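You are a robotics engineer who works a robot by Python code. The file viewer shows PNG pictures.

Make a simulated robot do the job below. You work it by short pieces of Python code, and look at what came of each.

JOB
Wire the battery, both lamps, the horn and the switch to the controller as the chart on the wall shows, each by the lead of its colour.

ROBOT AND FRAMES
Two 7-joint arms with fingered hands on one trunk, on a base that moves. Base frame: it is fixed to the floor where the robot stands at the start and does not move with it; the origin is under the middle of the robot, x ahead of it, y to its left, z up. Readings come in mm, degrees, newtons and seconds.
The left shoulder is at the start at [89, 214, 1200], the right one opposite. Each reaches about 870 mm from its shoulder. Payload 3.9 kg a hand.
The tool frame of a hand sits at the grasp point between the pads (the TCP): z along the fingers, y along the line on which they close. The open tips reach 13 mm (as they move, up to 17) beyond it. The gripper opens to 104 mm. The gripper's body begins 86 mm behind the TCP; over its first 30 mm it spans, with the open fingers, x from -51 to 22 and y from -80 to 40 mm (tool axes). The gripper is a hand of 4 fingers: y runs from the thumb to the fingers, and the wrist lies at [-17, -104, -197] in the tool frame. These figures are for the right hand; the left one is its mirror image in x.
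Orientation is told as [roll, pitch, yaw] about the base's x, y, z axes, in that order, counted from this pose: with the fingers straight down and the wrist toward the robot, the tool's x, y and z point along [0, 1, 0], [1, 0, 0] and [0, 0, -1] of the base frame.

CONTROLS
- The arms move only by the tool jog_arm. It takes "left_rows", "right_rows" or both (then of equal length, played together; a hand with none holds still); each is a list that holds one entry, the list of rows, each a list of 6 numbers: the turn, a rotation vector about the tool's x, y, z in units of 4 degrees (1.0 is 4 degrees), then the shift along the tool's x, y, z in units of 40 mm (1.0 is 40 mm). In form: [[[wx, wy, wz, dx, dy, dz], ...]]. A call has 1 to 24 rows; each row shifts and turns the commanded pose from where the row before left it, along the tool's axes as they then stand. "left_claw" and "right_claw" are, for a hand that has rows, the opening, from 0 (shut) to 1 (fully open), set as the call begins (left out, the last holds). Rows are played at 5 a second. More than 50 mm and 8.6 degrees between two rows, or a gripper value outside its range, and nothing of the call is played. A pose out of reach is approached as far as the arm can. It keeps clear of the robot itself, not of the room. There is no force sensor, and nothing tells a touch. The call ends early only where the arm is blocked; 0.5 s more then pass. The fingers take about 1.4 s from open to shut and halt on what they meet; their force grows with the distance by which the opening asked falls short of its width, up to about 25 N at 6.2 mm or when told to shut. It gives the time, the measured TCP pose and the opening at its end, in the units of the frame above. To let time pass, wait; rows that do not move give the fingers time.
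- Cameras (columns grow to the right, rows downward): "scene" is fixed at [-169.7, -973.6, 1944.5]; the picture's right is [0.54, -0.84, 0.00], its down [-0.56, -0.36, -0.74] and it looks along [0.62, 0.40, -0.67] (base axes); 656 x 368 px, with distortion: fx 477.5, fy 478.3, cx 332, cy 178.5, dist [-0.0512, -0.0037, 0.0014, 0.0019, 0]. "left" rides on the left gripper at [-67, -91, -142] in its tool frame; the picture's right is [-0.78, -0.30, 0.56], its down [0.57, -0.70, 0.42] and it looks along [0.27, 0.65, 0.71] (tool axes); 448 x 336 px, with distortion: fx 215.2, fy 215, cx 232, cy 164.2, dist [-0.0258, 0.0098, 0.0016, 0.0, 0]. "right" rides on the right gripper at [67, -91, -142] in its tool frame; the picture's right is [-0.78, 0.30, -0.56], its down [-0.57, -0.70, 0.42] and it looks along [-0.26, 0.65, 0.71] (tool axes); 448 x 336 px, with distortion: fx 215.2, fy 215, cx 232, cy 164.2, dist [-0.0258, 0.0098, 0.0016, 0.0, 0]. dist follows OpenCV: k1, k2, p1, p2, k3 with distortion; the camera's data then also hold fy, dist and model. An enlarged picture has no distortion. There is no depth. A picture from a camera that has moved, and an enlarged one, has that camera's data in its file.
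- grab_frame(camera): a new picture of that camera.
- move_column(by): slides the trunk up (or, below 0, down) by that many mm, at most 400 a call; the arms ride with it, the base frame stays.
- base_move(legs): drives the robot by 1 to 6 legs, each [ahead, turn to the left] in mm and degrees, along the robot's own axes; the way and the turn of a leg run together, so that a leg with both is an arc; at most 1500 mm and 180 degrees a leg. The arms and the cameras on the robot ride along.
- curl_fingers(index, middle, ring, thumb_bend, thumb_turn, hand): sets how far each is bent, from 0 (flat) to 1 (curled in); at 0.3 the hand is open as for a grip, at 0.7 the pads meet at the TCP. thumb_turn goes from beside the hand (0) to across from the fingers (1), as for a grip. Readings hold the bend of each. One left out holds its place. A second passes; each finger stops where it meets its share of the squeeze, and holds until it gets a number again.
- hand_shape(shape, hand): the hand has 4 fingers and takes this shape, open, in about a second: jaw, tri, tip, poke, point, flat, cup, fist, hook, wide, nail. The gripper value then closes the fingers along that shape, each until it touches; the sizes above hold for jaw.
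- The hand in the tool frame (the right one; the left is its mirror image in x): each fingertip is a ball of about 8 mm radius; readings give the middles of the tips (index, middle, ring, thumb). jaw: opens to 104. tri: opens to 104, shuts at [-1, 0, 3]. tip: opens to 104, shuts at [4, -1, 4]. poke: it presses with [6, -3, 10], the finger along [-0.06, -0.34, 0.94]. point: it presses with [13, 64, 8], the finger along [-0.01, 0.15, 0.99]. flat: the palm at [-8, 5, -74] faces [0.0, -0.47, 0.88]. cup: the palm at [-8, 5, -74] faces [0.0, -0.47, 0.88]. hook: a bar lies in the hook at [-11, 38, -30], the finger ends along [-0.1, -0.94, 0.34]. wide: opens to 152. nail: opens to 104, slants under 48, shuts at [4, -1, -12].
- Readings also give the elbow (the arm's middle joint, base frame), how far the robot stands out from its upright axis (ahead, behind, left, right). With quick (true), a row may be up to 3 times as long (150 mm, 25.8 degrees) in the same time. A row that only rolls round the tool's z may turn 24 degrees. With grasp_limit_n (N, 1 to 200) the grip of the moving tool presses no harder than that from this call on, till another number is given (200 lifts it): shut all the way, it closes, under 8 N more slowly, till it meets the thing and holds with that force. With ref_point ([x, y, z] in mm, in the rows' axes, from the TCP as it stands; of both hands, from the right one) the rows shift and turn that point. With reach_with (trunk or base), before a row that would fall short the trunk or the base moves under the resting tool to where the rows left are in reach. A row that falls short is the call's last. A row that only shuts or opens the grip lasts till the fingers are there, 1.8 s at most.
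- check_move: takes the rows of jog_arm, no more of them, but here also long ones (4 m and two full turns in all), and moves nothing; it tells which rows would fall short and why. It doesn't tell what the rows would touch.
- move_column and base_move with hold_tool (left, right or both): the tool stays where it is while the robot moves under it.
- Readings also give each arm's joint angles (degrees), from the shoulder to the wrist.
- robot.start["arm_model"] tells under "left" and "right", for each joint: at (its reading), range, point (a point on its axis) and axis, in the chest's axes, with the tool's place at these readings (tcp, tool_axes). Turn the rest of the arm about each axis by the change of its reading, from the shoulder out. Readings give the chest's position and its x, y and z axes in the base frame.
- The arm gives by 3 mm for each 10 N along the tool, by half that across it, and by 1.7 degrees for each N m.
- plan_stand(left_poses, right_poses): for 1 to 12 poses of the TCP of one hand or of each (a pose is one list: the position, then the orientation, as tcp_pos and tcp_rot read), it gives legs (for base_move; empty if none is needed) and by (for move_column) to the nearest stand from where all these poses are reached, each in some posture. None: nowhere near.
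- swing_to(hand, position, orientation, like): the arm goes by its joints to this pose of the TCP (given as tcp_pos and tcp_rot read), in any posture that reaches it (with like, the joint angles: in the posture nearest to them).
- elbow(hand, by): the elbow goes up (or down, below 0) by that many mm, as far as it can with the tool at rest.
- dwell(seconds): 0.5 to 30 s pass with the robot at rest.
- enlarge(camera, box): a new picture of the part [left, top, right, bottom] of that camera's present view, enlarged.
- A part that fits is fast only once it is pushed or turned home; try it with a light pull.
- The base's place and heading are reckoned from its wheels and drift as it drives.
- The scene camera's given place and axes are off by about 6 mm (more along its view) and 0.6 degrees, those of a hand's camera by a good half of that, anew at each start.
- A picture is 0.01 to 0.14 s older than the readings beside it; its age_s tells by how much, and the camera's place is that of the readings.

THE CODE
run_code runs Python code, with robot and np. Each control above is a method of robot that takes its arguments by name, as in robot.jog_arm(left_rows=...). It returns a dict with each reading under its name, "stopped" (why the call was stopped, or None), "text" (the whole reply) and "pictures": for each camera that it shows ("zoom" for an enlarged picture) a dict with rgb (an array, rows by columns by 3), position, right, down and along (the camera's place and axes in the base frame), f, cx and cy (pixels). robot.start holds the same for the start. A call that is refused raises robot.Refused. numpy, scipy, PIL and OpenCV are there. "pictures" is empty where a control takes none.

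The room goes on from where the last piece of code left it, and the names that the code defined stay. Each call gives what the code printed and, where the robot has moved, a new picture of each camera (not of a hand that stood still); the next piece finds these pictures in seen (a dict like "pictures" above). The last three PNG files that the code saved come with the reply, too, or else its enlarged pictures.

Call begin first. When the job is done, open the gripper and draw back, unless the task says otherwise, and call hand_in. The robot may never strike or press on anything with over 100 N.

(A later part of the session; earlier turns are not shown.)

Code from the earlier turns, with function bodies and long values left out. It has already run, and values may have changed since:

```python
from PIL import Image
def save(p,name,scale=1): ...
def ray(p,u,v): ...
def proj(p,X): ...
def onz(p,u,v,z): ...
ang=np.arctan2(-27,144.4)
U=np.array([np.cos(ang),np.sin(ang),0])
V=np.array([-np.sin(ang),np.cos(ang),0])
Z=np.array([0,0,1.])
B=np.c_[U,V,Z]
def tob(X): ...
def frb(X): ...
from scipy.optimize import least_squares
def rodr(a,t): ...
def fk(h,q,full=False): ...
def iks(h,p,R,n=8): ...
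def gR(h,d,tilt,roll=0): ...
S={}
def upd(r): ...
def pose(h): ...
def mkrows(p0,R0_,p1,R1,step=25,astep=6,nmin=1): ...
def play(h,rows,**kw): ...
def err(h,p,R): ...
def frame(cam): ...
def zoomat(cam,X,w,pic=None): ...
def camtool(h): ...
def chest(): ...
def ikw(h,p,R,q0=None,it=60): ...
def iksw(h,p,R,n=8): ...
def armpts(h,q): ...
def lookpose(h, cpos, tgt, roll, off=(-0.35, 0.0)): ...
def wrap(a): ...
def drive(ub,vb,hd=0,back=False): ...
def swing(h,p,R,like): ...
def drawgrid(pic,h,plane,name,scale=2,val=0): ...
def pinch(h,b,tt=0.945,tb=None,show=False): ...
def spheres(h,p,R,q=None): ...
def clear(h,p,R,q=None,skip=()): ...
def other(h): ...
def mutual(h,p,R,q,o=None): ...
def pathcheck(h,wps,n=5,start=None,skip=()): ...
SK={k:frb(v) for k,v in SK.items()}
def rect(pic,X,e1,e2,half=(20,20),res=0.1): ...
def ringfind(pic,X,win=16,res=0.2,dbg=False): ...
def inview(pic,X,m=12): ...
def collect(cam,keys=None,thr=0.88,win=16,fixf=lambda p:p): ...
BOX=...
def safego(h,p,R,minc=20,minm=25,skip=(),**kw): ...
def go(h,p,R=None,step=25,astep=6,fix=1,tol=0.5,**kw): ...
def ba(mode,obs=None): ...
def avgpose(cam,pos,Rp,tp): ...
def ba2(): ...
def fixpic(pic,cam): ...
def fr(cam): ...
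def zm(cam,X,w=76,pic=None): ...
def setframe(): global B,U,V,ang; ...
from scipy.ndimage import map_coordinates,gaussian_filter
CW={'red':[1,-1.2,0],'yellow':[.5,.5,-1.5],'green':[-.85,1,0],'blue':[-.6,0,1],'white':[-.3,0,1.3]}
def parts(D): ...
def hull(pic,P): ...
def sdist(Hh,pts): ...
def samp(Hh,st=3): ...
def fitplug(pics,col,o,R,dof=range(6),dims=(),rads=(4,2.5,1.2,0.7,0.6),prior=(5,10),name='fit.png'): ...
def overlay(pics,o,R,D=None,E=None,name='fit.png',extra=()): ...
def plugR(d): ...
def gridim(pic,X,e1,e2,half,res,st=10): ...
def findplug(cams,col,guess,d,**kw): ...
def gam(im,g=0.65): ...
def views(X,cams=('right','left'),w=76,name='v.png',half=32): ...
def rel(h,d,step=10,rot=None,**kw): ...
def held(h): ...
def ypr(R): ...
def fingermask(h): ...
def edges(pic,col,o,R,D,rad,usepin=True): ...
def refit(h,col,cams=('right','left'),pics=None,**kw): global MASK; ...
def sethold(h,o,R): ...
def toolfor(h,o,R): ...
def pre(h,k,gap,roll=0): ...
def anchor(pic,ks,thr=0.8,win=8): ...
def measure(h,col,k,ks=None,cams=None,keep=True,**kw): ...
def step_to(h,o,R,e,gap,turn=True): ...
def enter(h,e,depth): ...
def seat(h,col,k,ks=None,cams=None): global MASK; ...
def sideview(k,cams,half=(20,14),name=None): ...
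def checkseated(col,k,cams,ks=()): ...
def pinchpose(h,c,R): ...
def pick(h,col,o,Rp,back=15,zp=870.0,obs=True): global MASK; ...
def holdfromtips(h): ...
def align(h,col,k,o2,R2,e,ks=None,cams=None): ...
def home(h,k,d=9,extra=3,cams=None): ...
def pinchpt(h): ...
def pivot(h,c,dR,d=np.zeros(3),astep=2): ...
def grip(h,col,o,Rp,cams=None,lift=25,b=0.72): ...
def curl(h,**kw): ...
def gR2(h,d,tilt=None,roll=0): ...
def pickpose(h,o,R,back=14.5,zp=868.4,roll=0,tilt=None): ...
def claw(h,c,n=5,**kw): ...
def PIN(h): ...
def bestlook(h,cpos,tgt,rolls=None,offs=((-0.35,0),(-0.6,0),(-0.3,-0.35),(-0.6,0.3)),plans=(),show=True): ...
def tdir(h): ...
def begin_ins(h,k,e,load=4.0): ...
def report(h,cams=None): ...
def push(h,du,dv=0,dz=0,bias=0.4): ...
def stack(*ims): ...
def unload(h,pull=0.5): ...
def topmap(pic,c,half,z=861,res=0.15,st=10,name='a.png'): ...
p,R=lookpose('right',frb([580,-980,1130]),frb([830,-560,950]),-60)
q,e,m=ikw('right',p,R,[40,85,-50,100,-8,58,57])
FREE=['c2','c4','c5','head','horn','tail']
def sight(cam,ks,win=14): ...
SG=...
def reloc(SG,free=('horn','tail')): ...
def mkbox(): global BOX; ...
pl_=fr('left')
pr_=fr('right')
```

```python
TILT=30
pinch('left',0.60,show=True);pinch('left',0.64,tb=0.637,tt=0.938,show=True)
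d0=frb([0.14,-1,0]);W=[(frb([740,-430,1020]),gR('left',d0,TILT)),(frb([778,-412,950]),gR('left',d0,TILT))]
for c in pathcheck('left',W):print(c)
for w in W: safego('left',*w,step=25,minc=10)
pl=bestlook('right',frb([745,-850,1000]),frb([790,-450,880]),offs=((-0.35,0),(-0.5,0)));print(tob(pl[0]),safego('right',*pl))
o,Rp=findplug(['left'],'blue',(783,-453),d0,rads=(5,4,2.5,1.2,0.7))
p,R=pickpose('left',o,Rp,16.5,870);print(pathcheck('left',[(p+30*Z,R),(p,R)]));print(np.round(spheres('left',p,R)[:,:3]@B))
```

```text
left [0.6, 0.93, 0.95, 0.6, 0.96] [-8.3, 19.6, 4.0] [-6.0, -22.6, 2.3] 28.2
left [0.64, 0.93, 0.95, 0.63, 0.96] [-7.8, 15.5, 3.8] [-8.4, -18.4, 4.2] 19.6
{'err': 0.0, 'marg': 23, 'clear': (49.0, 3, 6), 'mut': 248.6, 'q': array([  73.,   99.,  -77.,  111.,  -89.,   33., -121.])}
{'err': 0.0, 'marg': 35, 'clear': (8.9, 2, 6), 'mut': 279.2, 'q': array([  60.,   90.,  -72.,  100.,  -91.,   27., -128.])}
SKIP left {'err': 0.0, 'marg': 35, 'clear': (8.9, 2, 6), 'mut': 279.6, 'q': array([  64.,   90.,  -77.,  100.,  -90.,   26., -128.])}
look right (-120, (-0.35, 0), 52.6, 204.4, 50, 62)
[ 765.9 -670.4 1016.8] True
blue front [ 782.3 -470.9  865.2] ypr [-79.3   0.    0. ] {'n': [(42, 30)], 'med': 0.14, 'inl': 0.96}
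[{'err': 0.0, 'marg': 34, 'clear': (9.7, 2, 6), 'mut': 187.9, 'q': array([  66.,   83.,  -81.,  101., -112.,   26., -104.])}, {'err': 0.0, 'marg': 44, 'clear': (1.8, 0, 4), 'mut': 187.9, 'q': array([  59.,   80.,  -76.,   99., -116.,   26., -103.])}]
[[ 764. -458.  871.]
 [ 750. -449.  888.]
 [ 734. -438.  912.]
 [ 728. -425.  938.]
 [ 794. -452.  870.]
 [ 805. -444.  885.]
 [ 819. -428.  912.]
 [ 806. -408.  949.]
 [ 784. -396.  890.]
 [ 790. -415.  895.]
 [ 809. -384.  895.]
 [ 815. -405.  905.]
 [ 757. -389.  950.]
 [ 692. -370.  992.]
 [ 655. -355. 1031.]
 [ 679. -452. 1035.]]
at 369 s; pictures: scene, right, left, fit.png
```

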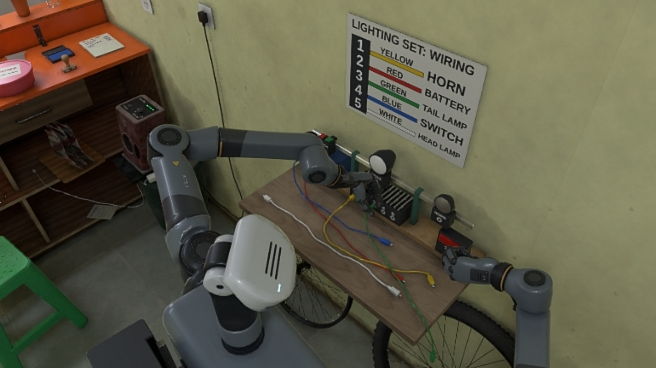

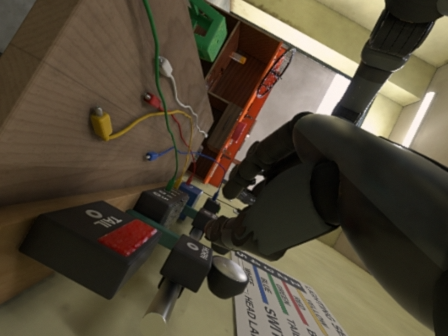

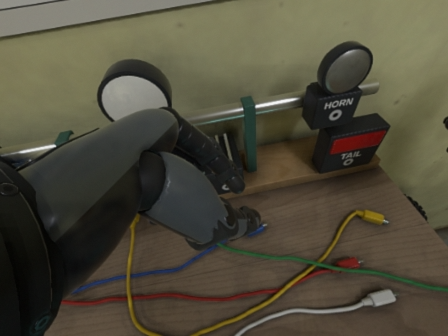

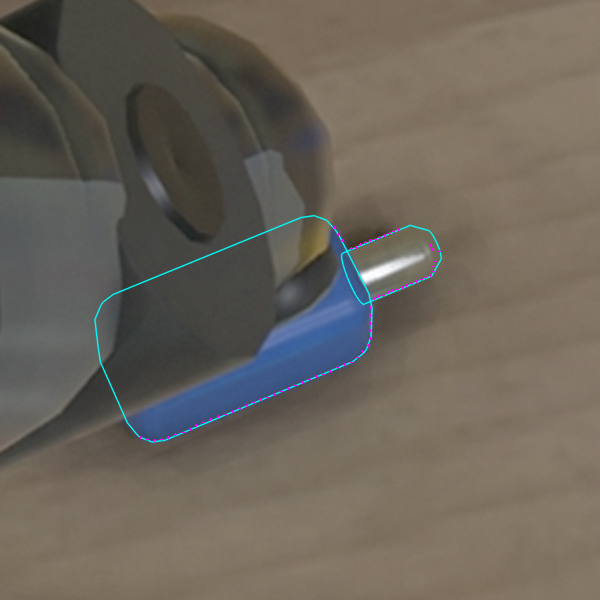

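```python
o,Rp=pick('left','blue',o,Rp,back=16.5,zp=870.0);_=views(o-Rp[:,0]*10,cams=('left','right'),name='a.png');print(S['left_joint angles'],S['left_fingertips'][::3])
```

```text
[{'err': 0.0, 'marg': 34, 'clear': (9.7, 2, 6), 'mut': 187.9, 'q': array([  66.,   83.,  -81.,  101., -112.,   26., -104.])}, {'err': 0.0, 'marg': 44, 'clear': (1.8, 0, 4), 'mut': 187.9, 'q': array([  59.,   80.,  -76.,   99., -116.,   26., -103.])}]
refit [ 782.1 -470.1  865.2] [-79.6   0.    0. ] {'n': [(48, 41)], 'med': 0.32, 'inl': 0.94} move [ -0.7  -1.6 -14.5]
down [-1.1 -1.8  1.2]
[77.8, 79.5, -98.4, 98.9, -118.5, 20.5, -92.6] [[-7.8, 15.5, 3.8], [-7.4, -18.6, 2.9]]
at 373 s; pictures: scene, left, fit.png, a.png
```

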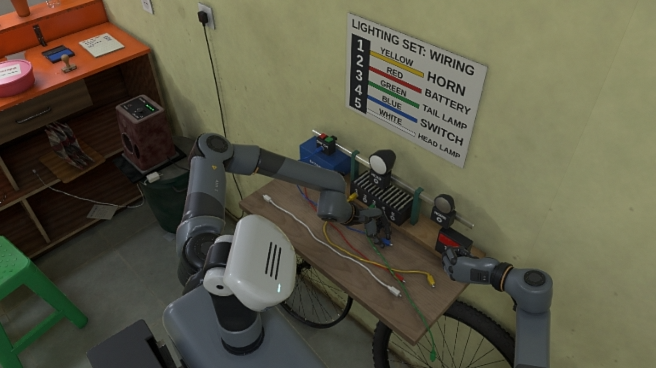

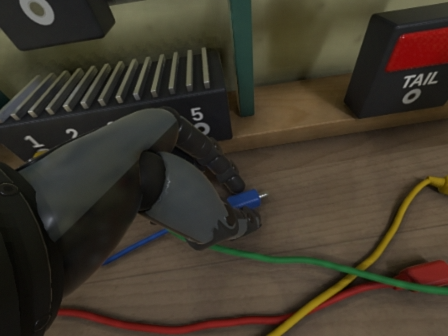

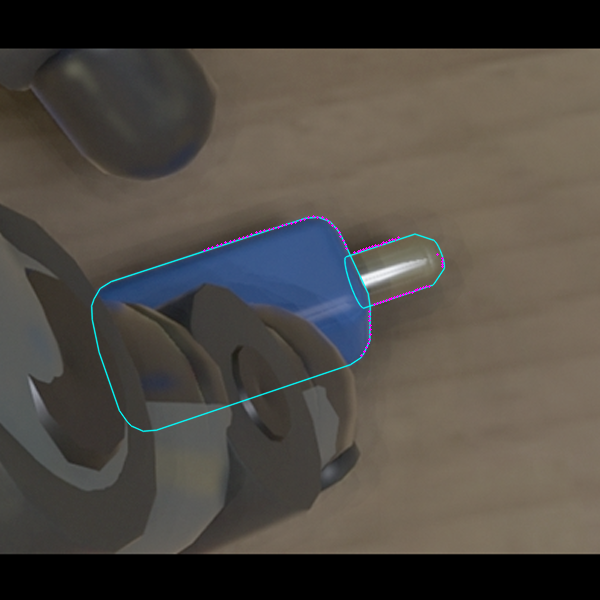

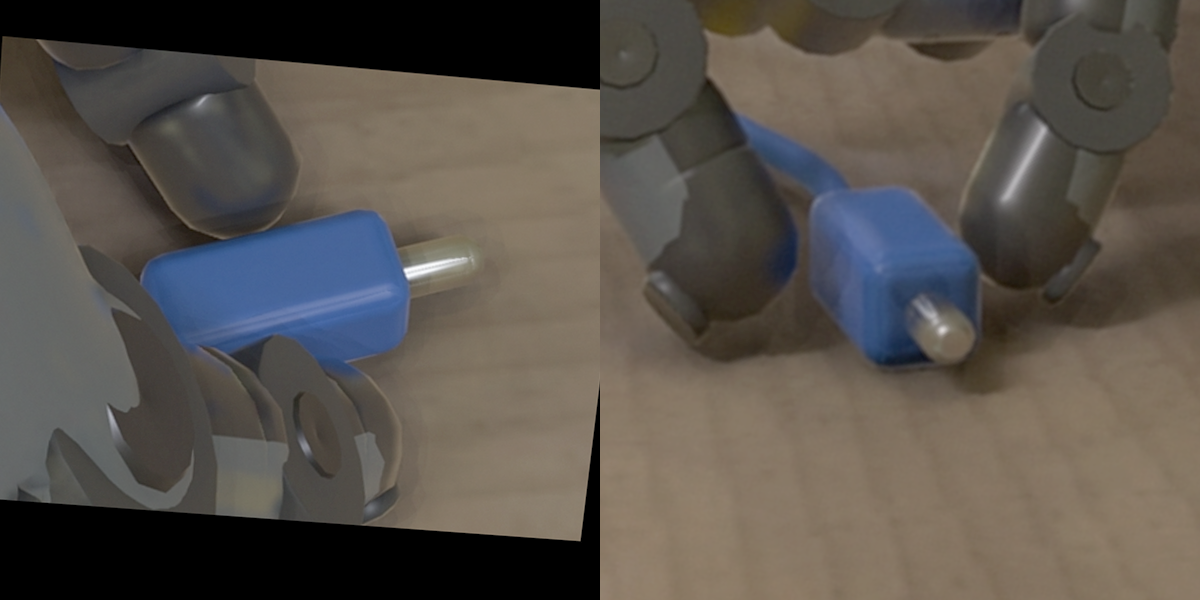

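```python
yv=pose('left')[1][:,1];rel('left',1.3*yv-0.8*Rp[:,0]);pinch('left',0.8,tt=0.938,show=True);_=views(o-Rp[:,0]*10,cams=('left','right'),name='b.png')
sethold('left',o,Rp);holdfromtips('left');rel('left',18*Z,step=6);print(S['left_finger_gap'],S['left_fingertips'][::3])
_=views(held('left')[0]-Rp[:,0]*10,cams=('left','right'),name='c.png')
w0=toolfor('left',frb([775,-465,925]),plugR(frb([0.3,-1,0])));w1=toolfor('left',frb([790,-425,935]),plugR(U-0.6*V));w2=pre('left','c4',30);w2=(w2[0]+22*Z,w2[1]);w3=pre('left','c4',15);w4=pre('left','c4',-9)
cs=pathcheck('left',[w0,w1,w2,w3,w4])
for c in cs:print(c)
```

```text
left [0.65, 0.93, 0.95, 0.68, 0.98] [-7.8, 15.5, 3.8] [-6.9, -8.6, 1.9] 8.5
8.6 [[-7.5, 13.8, 3.9], [-6.9, -8.6, 1.9]]
{'err': 0.0, 'marg': 35, 'clear': (12.0, 1, 6), 'mut': 184.4, 'q': array([  67.,   87.,  -76.,  109., -119.,   36.,  -91.])}
{'err': 0.0, 'marg': 29, 'clear': (29.4, 2, 6), 'mut': 149.1, 'q': array([  76.,   77.,  -80.,  113., -134.,   77.,  -42.])}
{'err': 0.0, 'marg': 27, 'clear': (46.4, 3, 4), 'mut': 107.2, 'q': array([  96.,   61., -104.,   97., -117.,   88.,  -15.])}
{'err': 0.0, 'marg': 28, 'clear': (31.4, 3, 4), 'mut': 102.1, 'q': array([  95.,   57., -107.,   92., -117.,   85.,  -15.])}
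{'err': 0.0, 'marg': 31, 'clear': (7.4, 3, 4), 'mut': 100.1, 'q': array([  95.,   55., -106.,   86., -116.,   83.,  -18.])}
at 376 s; pictures: scene, left, b.png, c.png
```

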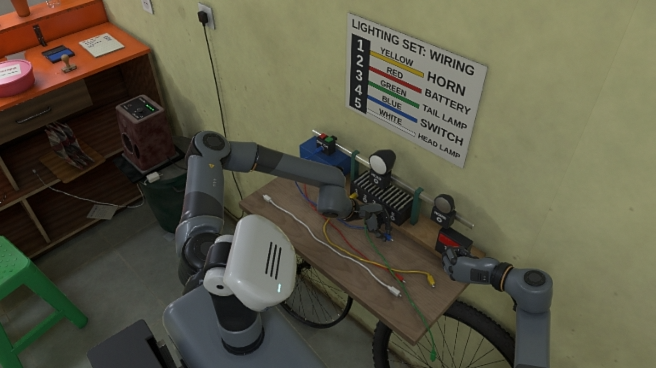

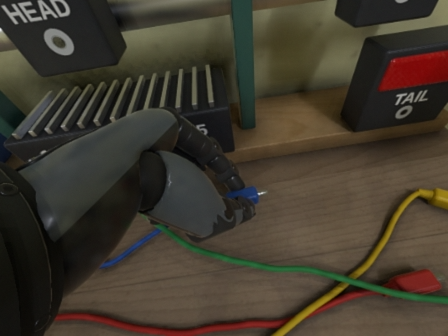

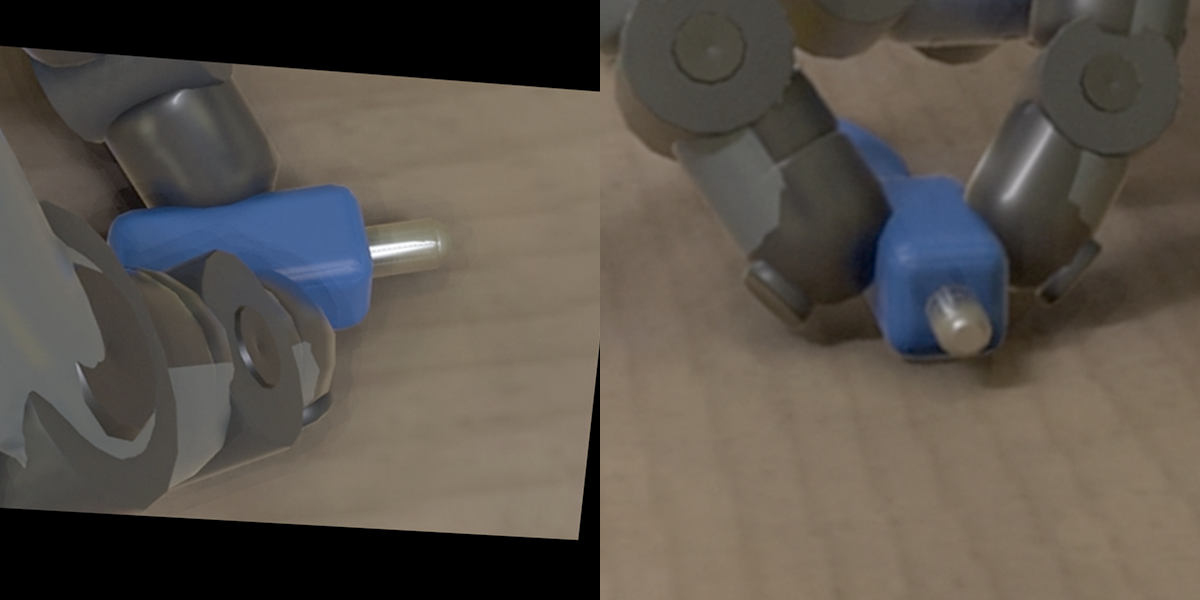

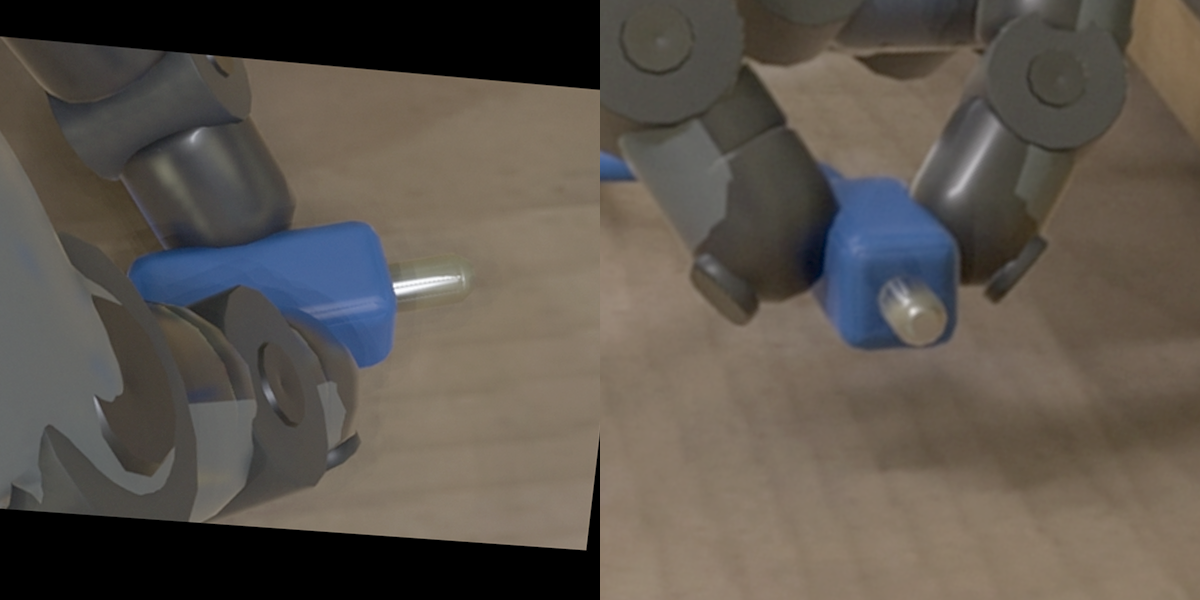

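```python
for w in (w0,w1,w2): go('left',*w,step=15,fix=0)
go('left',*w3,step=10,fix=0);print(S['left_joint angles'],S['left_finger_gap'])
o2,R2,e=measure('left','blue','c4',rads=(4,2.5,1.5,1,0.7,0.5))
```

```text
[81.2, 59.8, -88.4, 93.1, -127.6, 92.8, -19.4] 8.5
left anchor [ 0.6 -0.1  0.2] right anchor [-0.1 -0.2 -0.9] front [ 815.7 -394.8  903.9] shift [-0.9 -2.5  4.4] ypr [-1.9 -0.1 -4.8] {'n': [(42, 62), (10, 29)], 'med': 0.2, 'inl': 0.99}
TIP-socket (u,v,z) [-16.06  -2.08   2.21] gap 8.5
at 383 s; pictures: scene, left, fit.png
```

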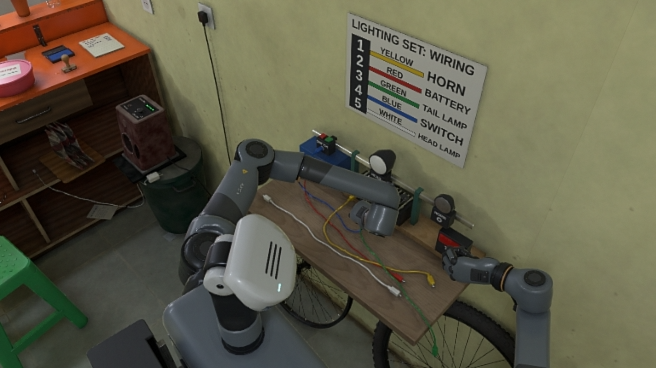

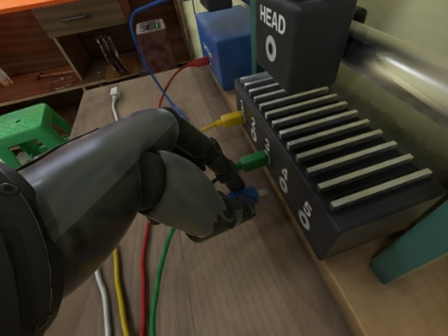

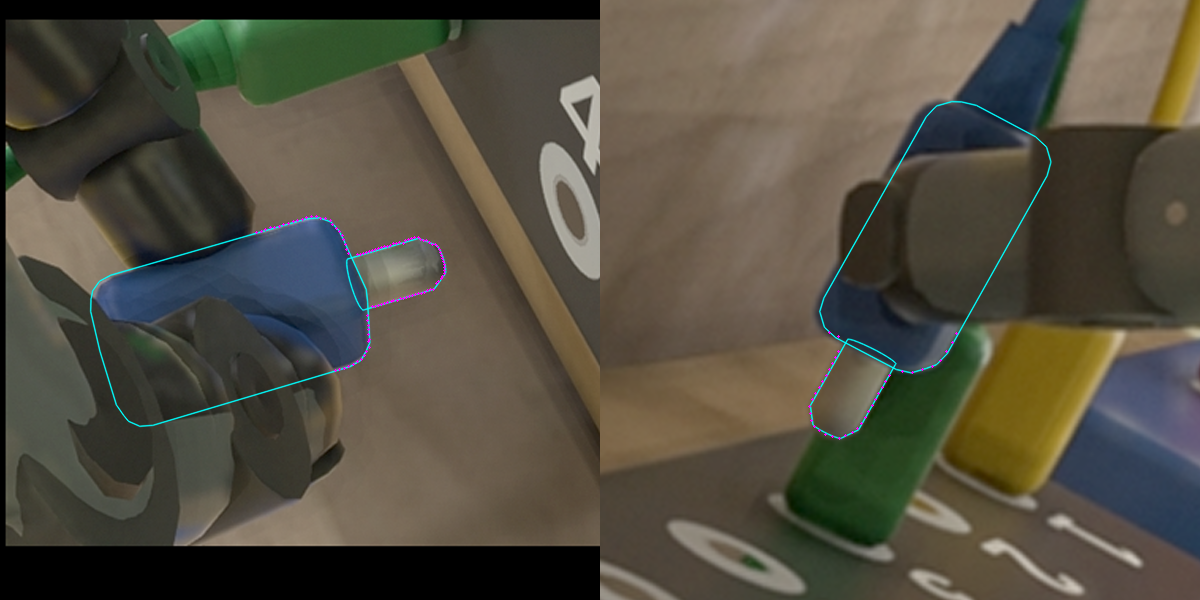

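```python
o2,R2,e=align('left','blue','c4',o2,R2,e);print(S['left_joint angles'],tob(pinchpt('left')-SK['c4']))
```

```text
left anchor [0.5 0.4 0.4] right anchor [-0.1 -0.2 -1. ] front [ 823.8 -393.5  901.6] shift [-0.4  0.4  0.3] ypr [-0.   0.4 -3.8] {'n': [(43, 56), (12, 24)], 'med': 0.2, 'inl': 0.97}
TIP-socket (u,v,z) [-7.94 -0.53 -0.15] gap 8.5
left anchor [0.1 0.2 0.1] right anchor [ 0.  -0.2 -1. ] front [ 827.3 -392.5  902.4] shift [ 0.2 -0.2 -1.4] ypr [-0.7  0.3 -6.2] {'n': [(43, 64), (13, 22)], 'med': 0.24, 'inl': 0.99}
TIP-socket (u,v,z) [-4.42  0.38  0.68] gap 8.5
[81.2, 57.7, -88.1, 88.8, -127.1, 93.1, -20.3] [-29.9   0.5   4.2]
at 385 s; pictures: scene, left, fit.png
```

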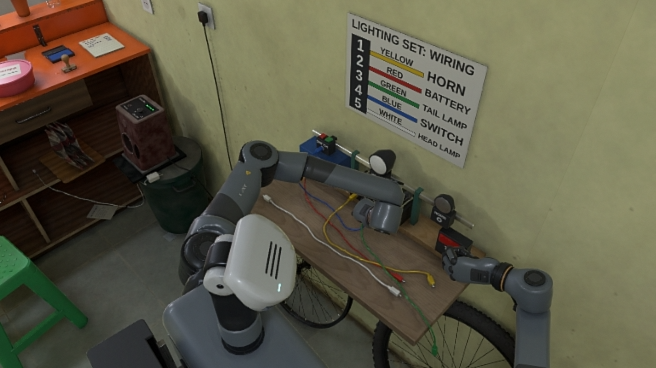

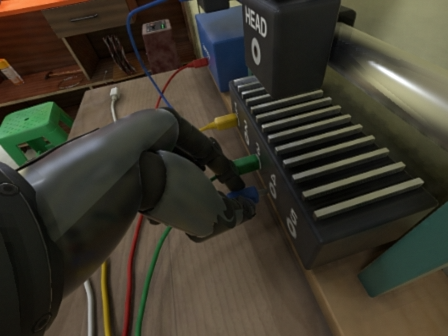

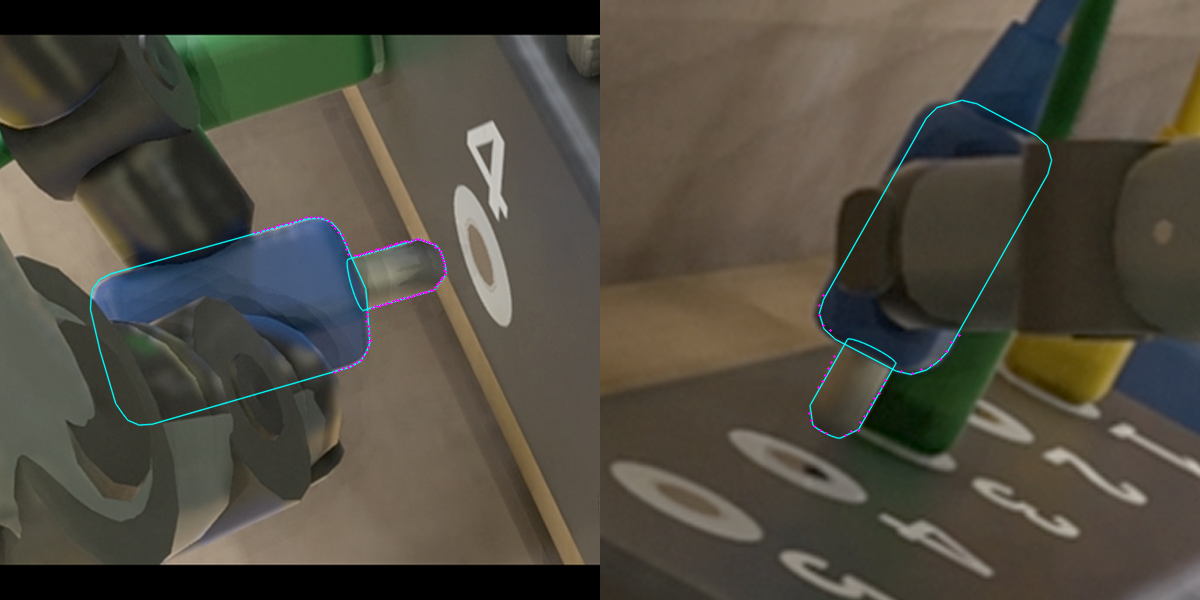

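```python
def sideview(k,cams,half=(20,14),name=None):
    ims=[];X=SK[k]-U*10
    for c in cams:
        pc=zm(c,X,76);d=X-pc['position'];d/=np.linalg.norm(d);e2=np.cross(d,U);e2/=np.linalg.norm(e2);e1=-U+d*(d@U);e1/=np.linalg.norm(e1)
        if e2[2]>0:e2=-e2
        ims.append(gam(rect(pc,X,e1,e2,half,0.085),0.55))
    im=np.hstack(ims)
    if name: Image.fromarray(im).save(name)
    return im
stack(begin_ins('left','c4',e*[1,0.8,0.7]))
```

```text
cmd [ 7.8  0.  -1.7] hand [ 4.7 -0.2  0.2] pinch [-20.3  -0.2   4. ] [[-8.0, 13.6, 3.2], [-7.3, -9.6, 2.5]] 8.4
at 387 s; pictures: scene, left, a.png
```

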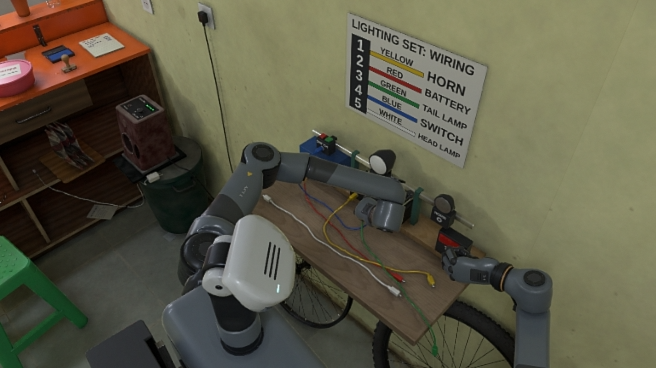

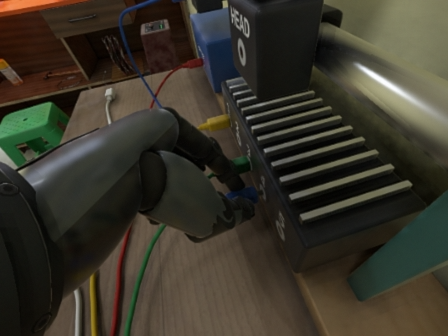

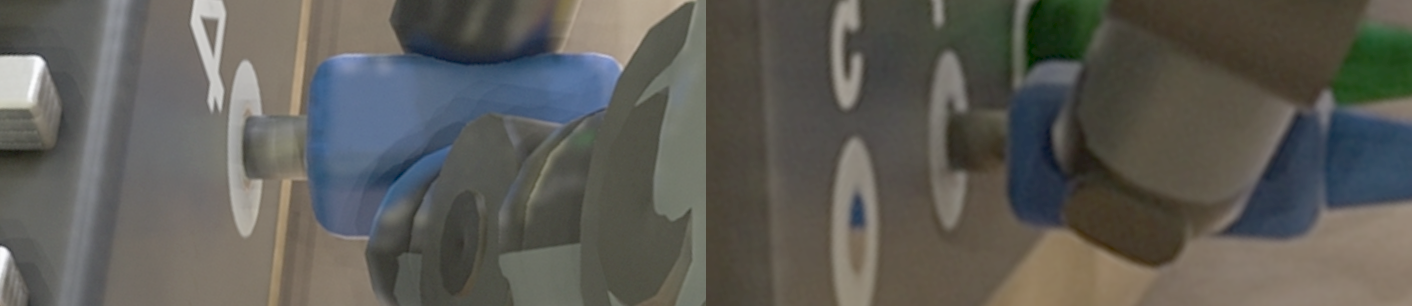

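```python
i1=push('left',3,bias=0.05);i2=push('left',2.5,bias=0.2);i3=push('left',2,bias=0.0);stack(i1,i2,i3)
```

```text
cmd [10.8  0.  -1.8] hand [ 6.   0.8 -1.4] pinch [-20.1   1.1   2.1] [[-8.0, 13.6, 3.2], [-5.3, -9.0, 2.1]] 8.4
cmd [13.3  0.1 -2.3] hand [ 6.2 -0.4  0.2] pinch [-19.9  -0.1   3.7] [[-8.0, 13.6, 3.2], [-5.3, -9.0, 2.1]] 8.2
cmd [15.3  0.1 -2.3] hand [ 8.   0.8 -0.9] pinch [-18.1   1.1   2.6] [[-8.0, 13.6, 3.2], [-5.3, -9.0, 2.1]] 8.2
at 390 s; pictures: scene, left, a.png
```

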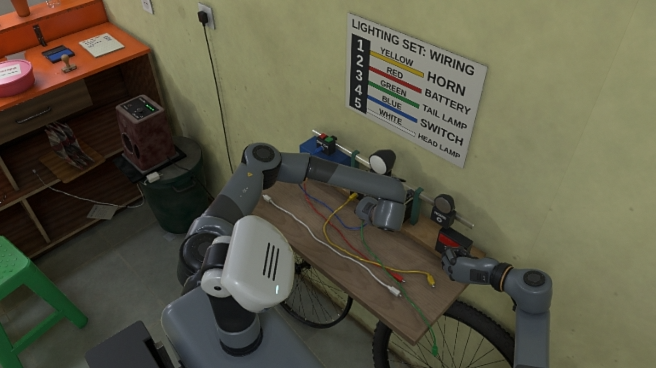

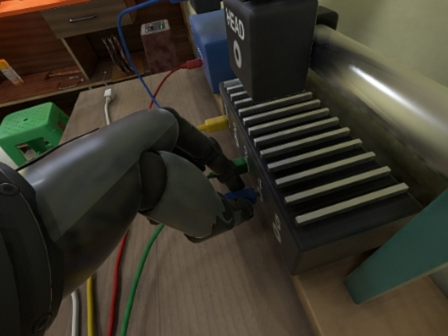

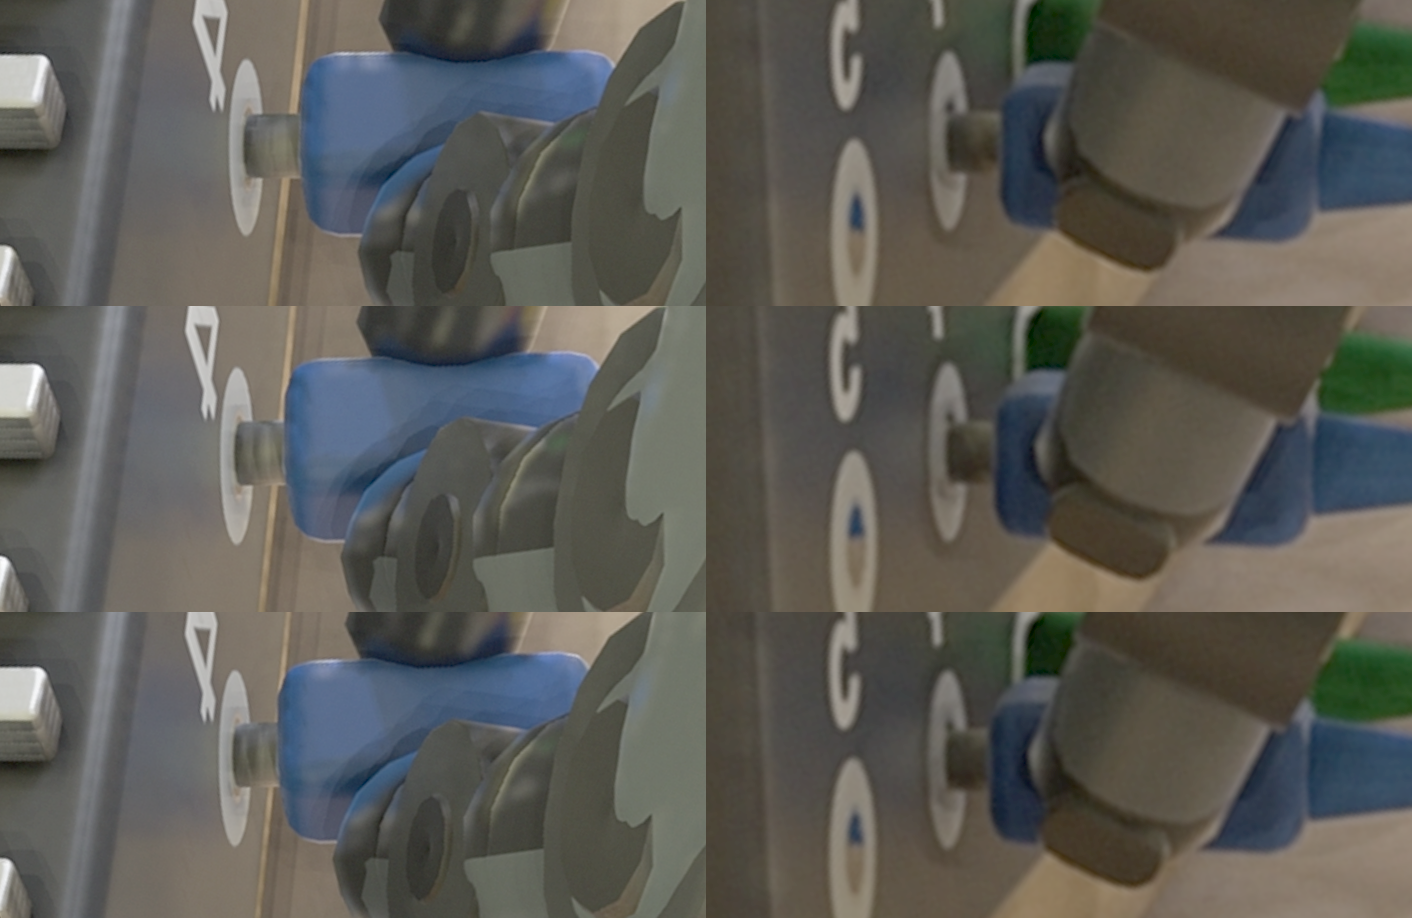

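```python
i1=push('left',1.5,dv=-0.7,bias=0.0);i2=push('left',1.5,bias=0.0);stack(i1,i2)
```

```text
cmd [16.8 -0.6 -2.3] hand [11.   0.3 -0.1] pinch [-15.1   0.6   3.4] [[-8.0, 13.6, 3.2], [-5.3, -9.0, 2.1]] 8.2
cmd [18.3 -0.6 -2.3] hand [11.4  0.   0.1] pinch [-14.7   0.4   3.6] [[-8.0, 13.6, 3.2], [-5.3, -9.0, 2.1]] 8.2
at 391 s; pictures: scene, left, a.png
```

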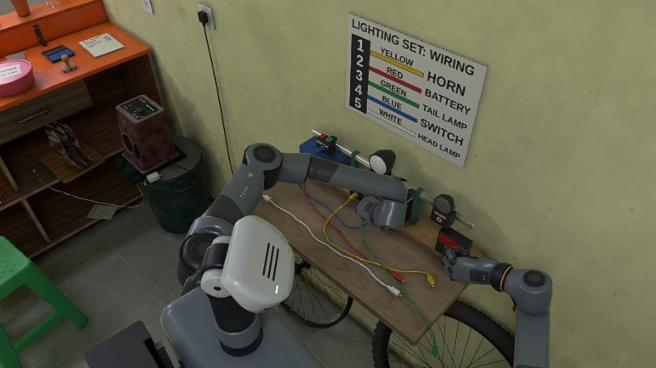

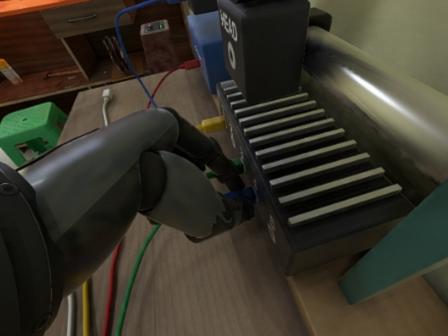

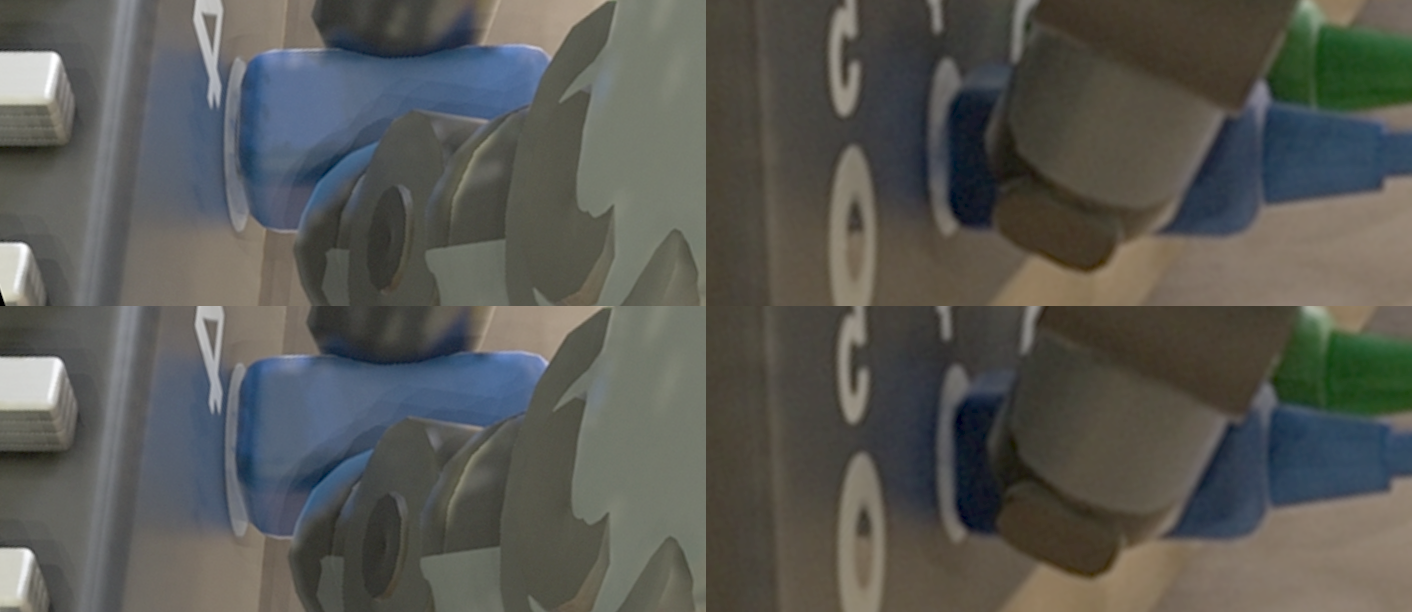

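```python
i1=push('left',1.0,bias=0.0);i2=unload('left')
pinch('left',0.625,tb=0.655,tt=0.94,show=True);t=tdir('left')
rel('left',-22*t-5*U,step=6);rel('left',-45*U+35*Z,step=15)
stack(i1,i2,sideview('c4',('left','right'),half=(30,13)))
```

```text
cmd [19.3 -0.6 -2.3] hand [11.6  0.5 -0.2] pinch [-14.4   0.8   3.3] [[-8.0, 13.6, 3.2], [-5.3, -9.0, 2.1]] 8.2
cmd [11.1  0.5 -0.2] hand [10.  -0.5  0.2] pinch [-15.3  -0.9   4. ] [[-8.0, 13.6, 3.2], [-6.9, -10.4, 2.4]] 8.5
left [0.63, 0.93, 0.95, 0.66, 0.96] [-7.9, 16.3, 3.7] [-7.3, -14.9, 3.3] 17.0
at 396 s; pictures: scene, left, a.png
```

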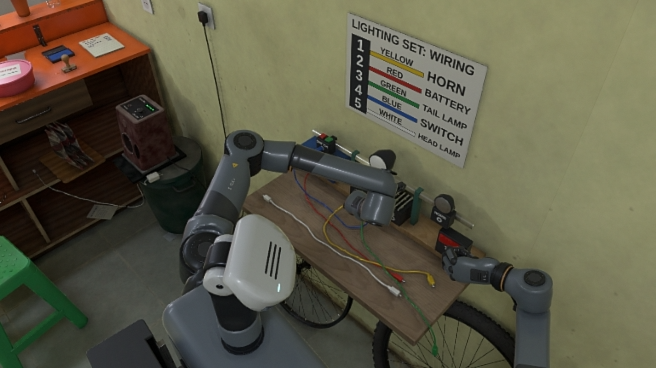

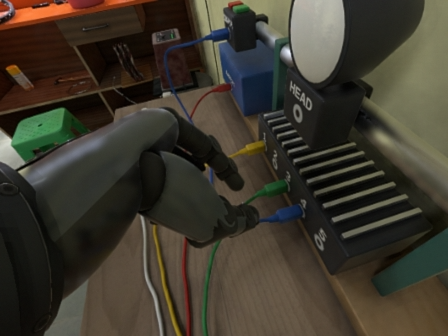

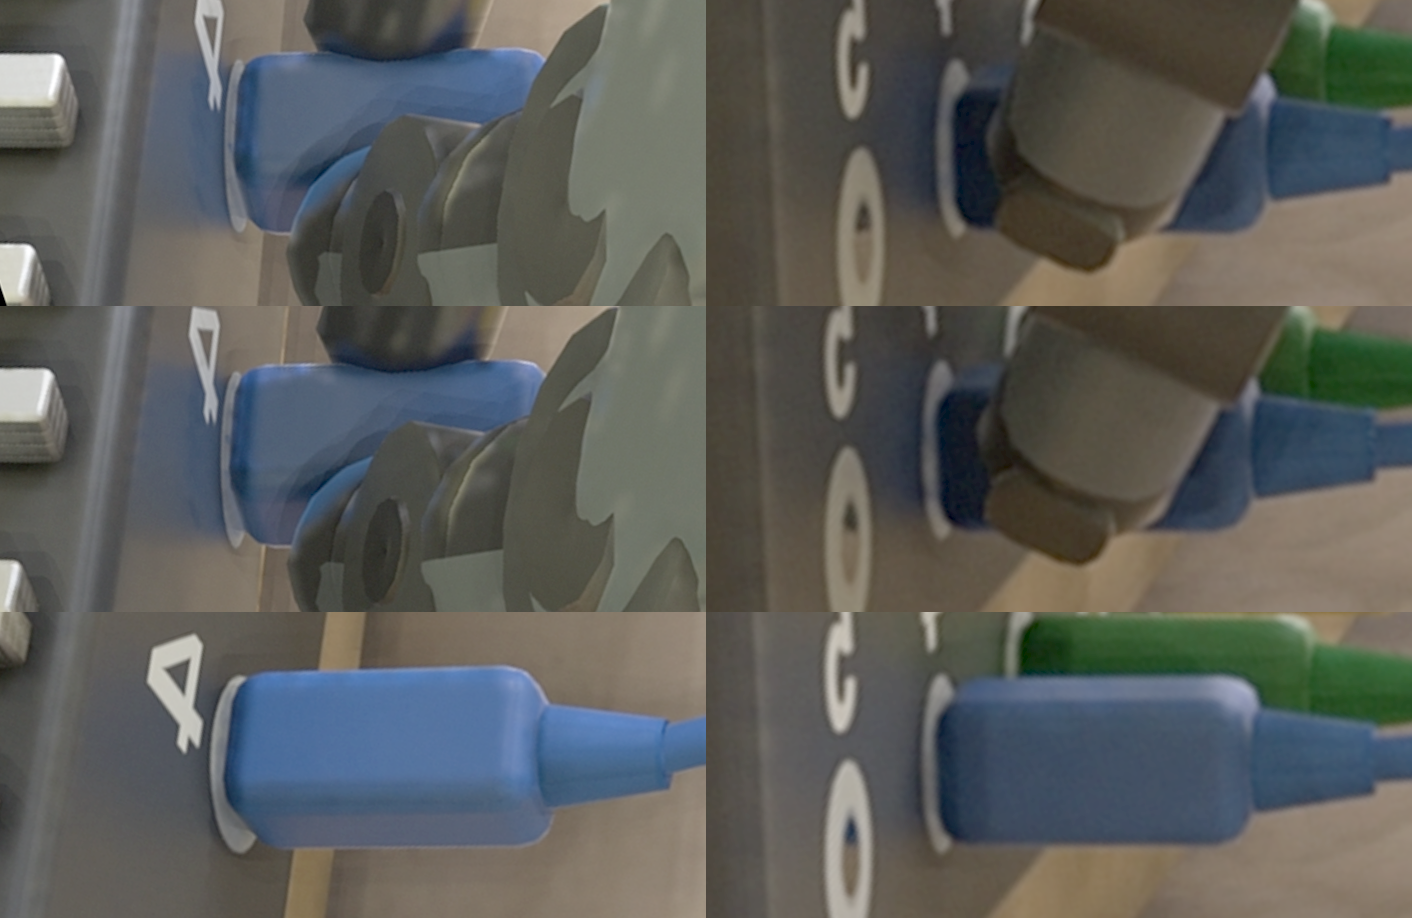

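```python
TILT=35
print(safego('left',frb([715,-470,990]),gR('left',frb([0,-1,0]),TILT),step=25))
pl=bestlook('right',frb([690,-900,1010]),frb([700,-550,870]),offs=((-0.35,0),(-0.5,0)));print(tob(pl[0]),safego('right',*pl))
zl_=zm('left',frb([700,-560,865]),220);topmap(zl_,(700,-560),(130,90),res=0.25,st=20,name='a.png')
zr_=zm('right',frb([700,-560,865]),130);save(zr_,'b.png',2)
```

```text
True
look right (-120, (-0.35, 0), 130.4, 214.6, 47, 14)
[ 695.9 -718.5 1010.4] True
at 401 s; pictures: scene, right, left, a.png, b.png
```

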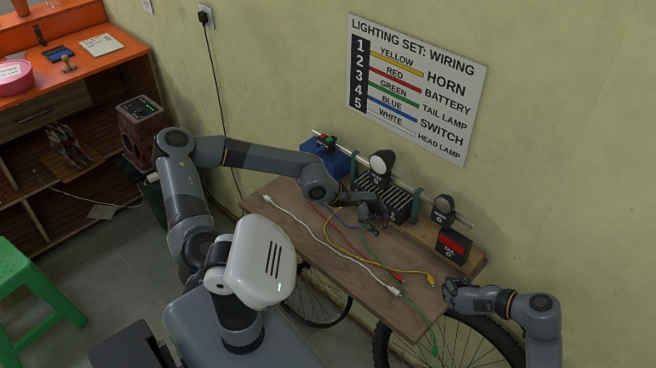

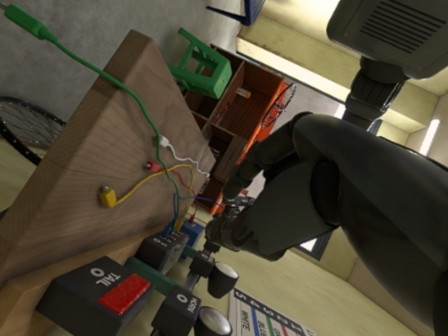

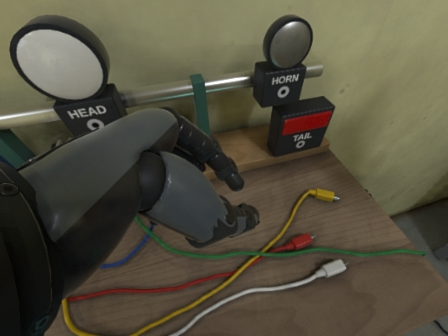

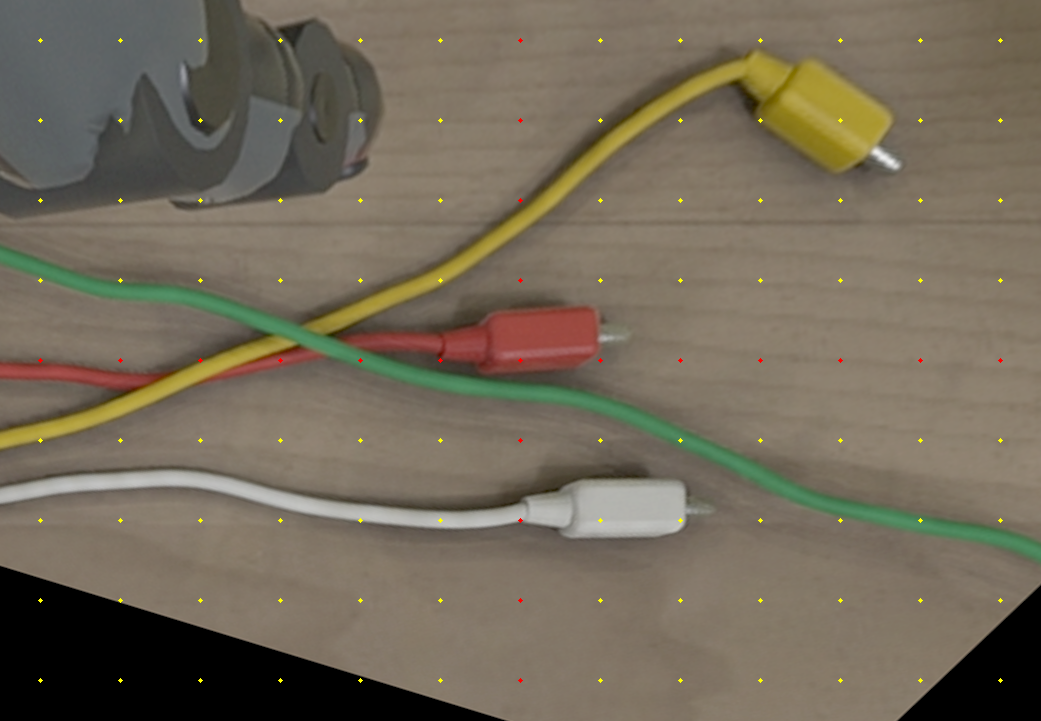

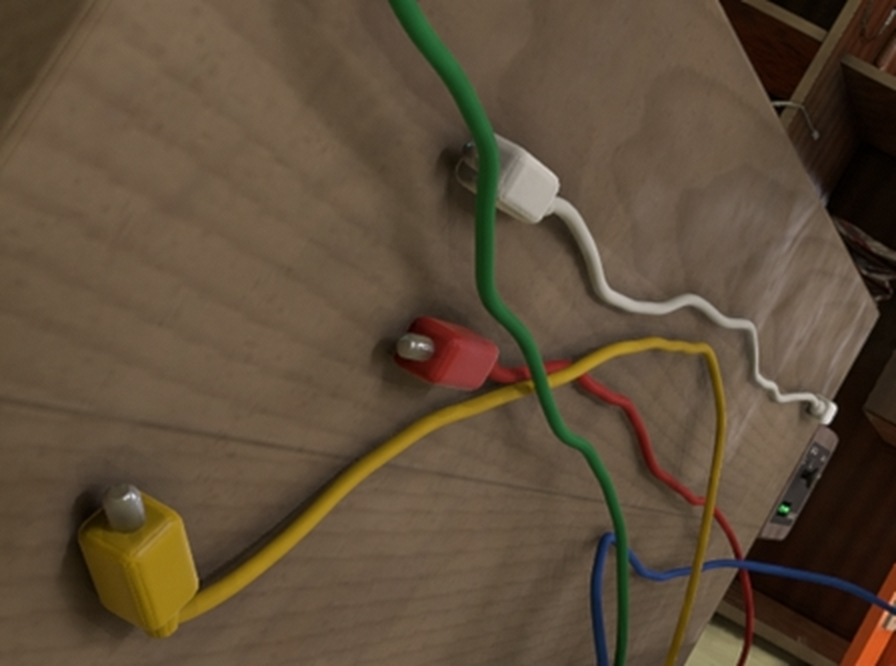

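```python
def cable3d(p1,p2,col,pts,zr=(860,930)):
    sc=gaussian_filter(p2['rgb'].astype(float)@np.array(CW[col]),0.8)
    for (u,v) in pts:
        uv=proj(p1,frb([u,v,861]));zs=np.arange(*zr,0.5);X=np.array([onz(p1,*uv,z) for z in zs]);q=proj(p2,X);s=map_coordinates(sc,[q[:,1],q[:,0]],order=1)
        g=zs[s>0.6*s.max()];print((u,v),round(s.max()),g.min(),g.max(),tob(onz(p1,*uv,np.median(g))))
cable3d(zl_,zr_,'green',[(717,-460),(707,-505),(696,-540),(692,-565),(685,-590),(668,-625)])
o,Rp=findplug(['left'],'red',(705,-565),frb([0.03,-1,0]),rads=(4,2.5,1.2,0.7))
```

```text
(717, -460) 59 867.5 874.5 [ 713.6 -459.4  871. ]
(707, -505) 53 870.0 872.5 [ 703.8 -502.8  871.2]
(696, -540) 55 870.0 873.0 [ 693.2 -536.4  871.5]
(692, -565) 57 869.5 873.0 [ 689.4 -560.6  871.2]
(685, -590) 48 872.0 874.0 [ 682.2 -583.8  873. ]
(668, -625) 53 875.5 878.0 [ 665.3 -614.9  876.8]
red front [ 704.5 -575.6  865.2] ypr [-86.1   0.    0. ] {'n': [(87, 21)], 'med': 0.13, 'inl': 0.98}
at 401 s; pictures: fit.png
```

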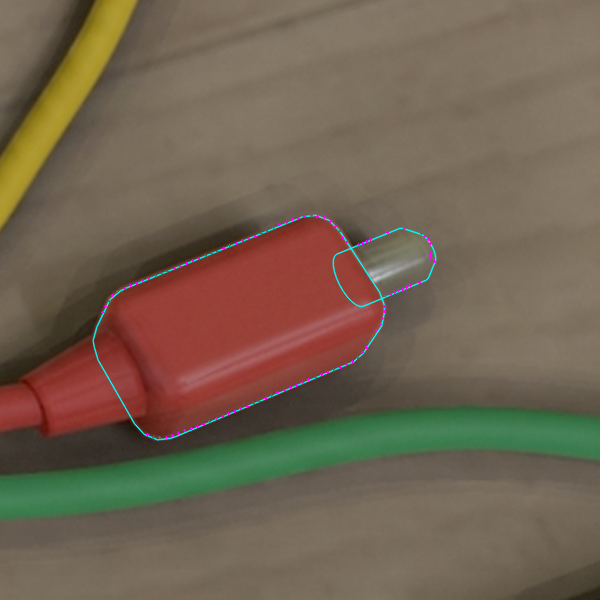

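```python
oR,RpR=o,Rp
zr_=zm('right',frb([650,-680,870]),150);zl_=zm('left',frb([660,-660,868]),130)
topmap(zl_,(660,-660),(80,50),res=0.2,st=10,name='a.png')
cable3d(zl_,zr_,'green',[(668,-625),(661,-645),(658,-665),(655,-685),(649,-700)])
```

```text
(668, -625) 43 875.5 878.0 [ 665.3 -614.9  876.8]
(661, -645) 52 874.5 877.5 [ 658.8 -634.3  876. ]
(658, -665) 56 874.0 878.5 [ 655.9 -653.1  876.2]
(655, -685) 55 874.5 877.5 [ 653.1 -672.2  876. ]
(649, -700) 56 871.5 875.5 [ 647.7 -688.7  873.5]
at 401 s; pictures: a.png
```

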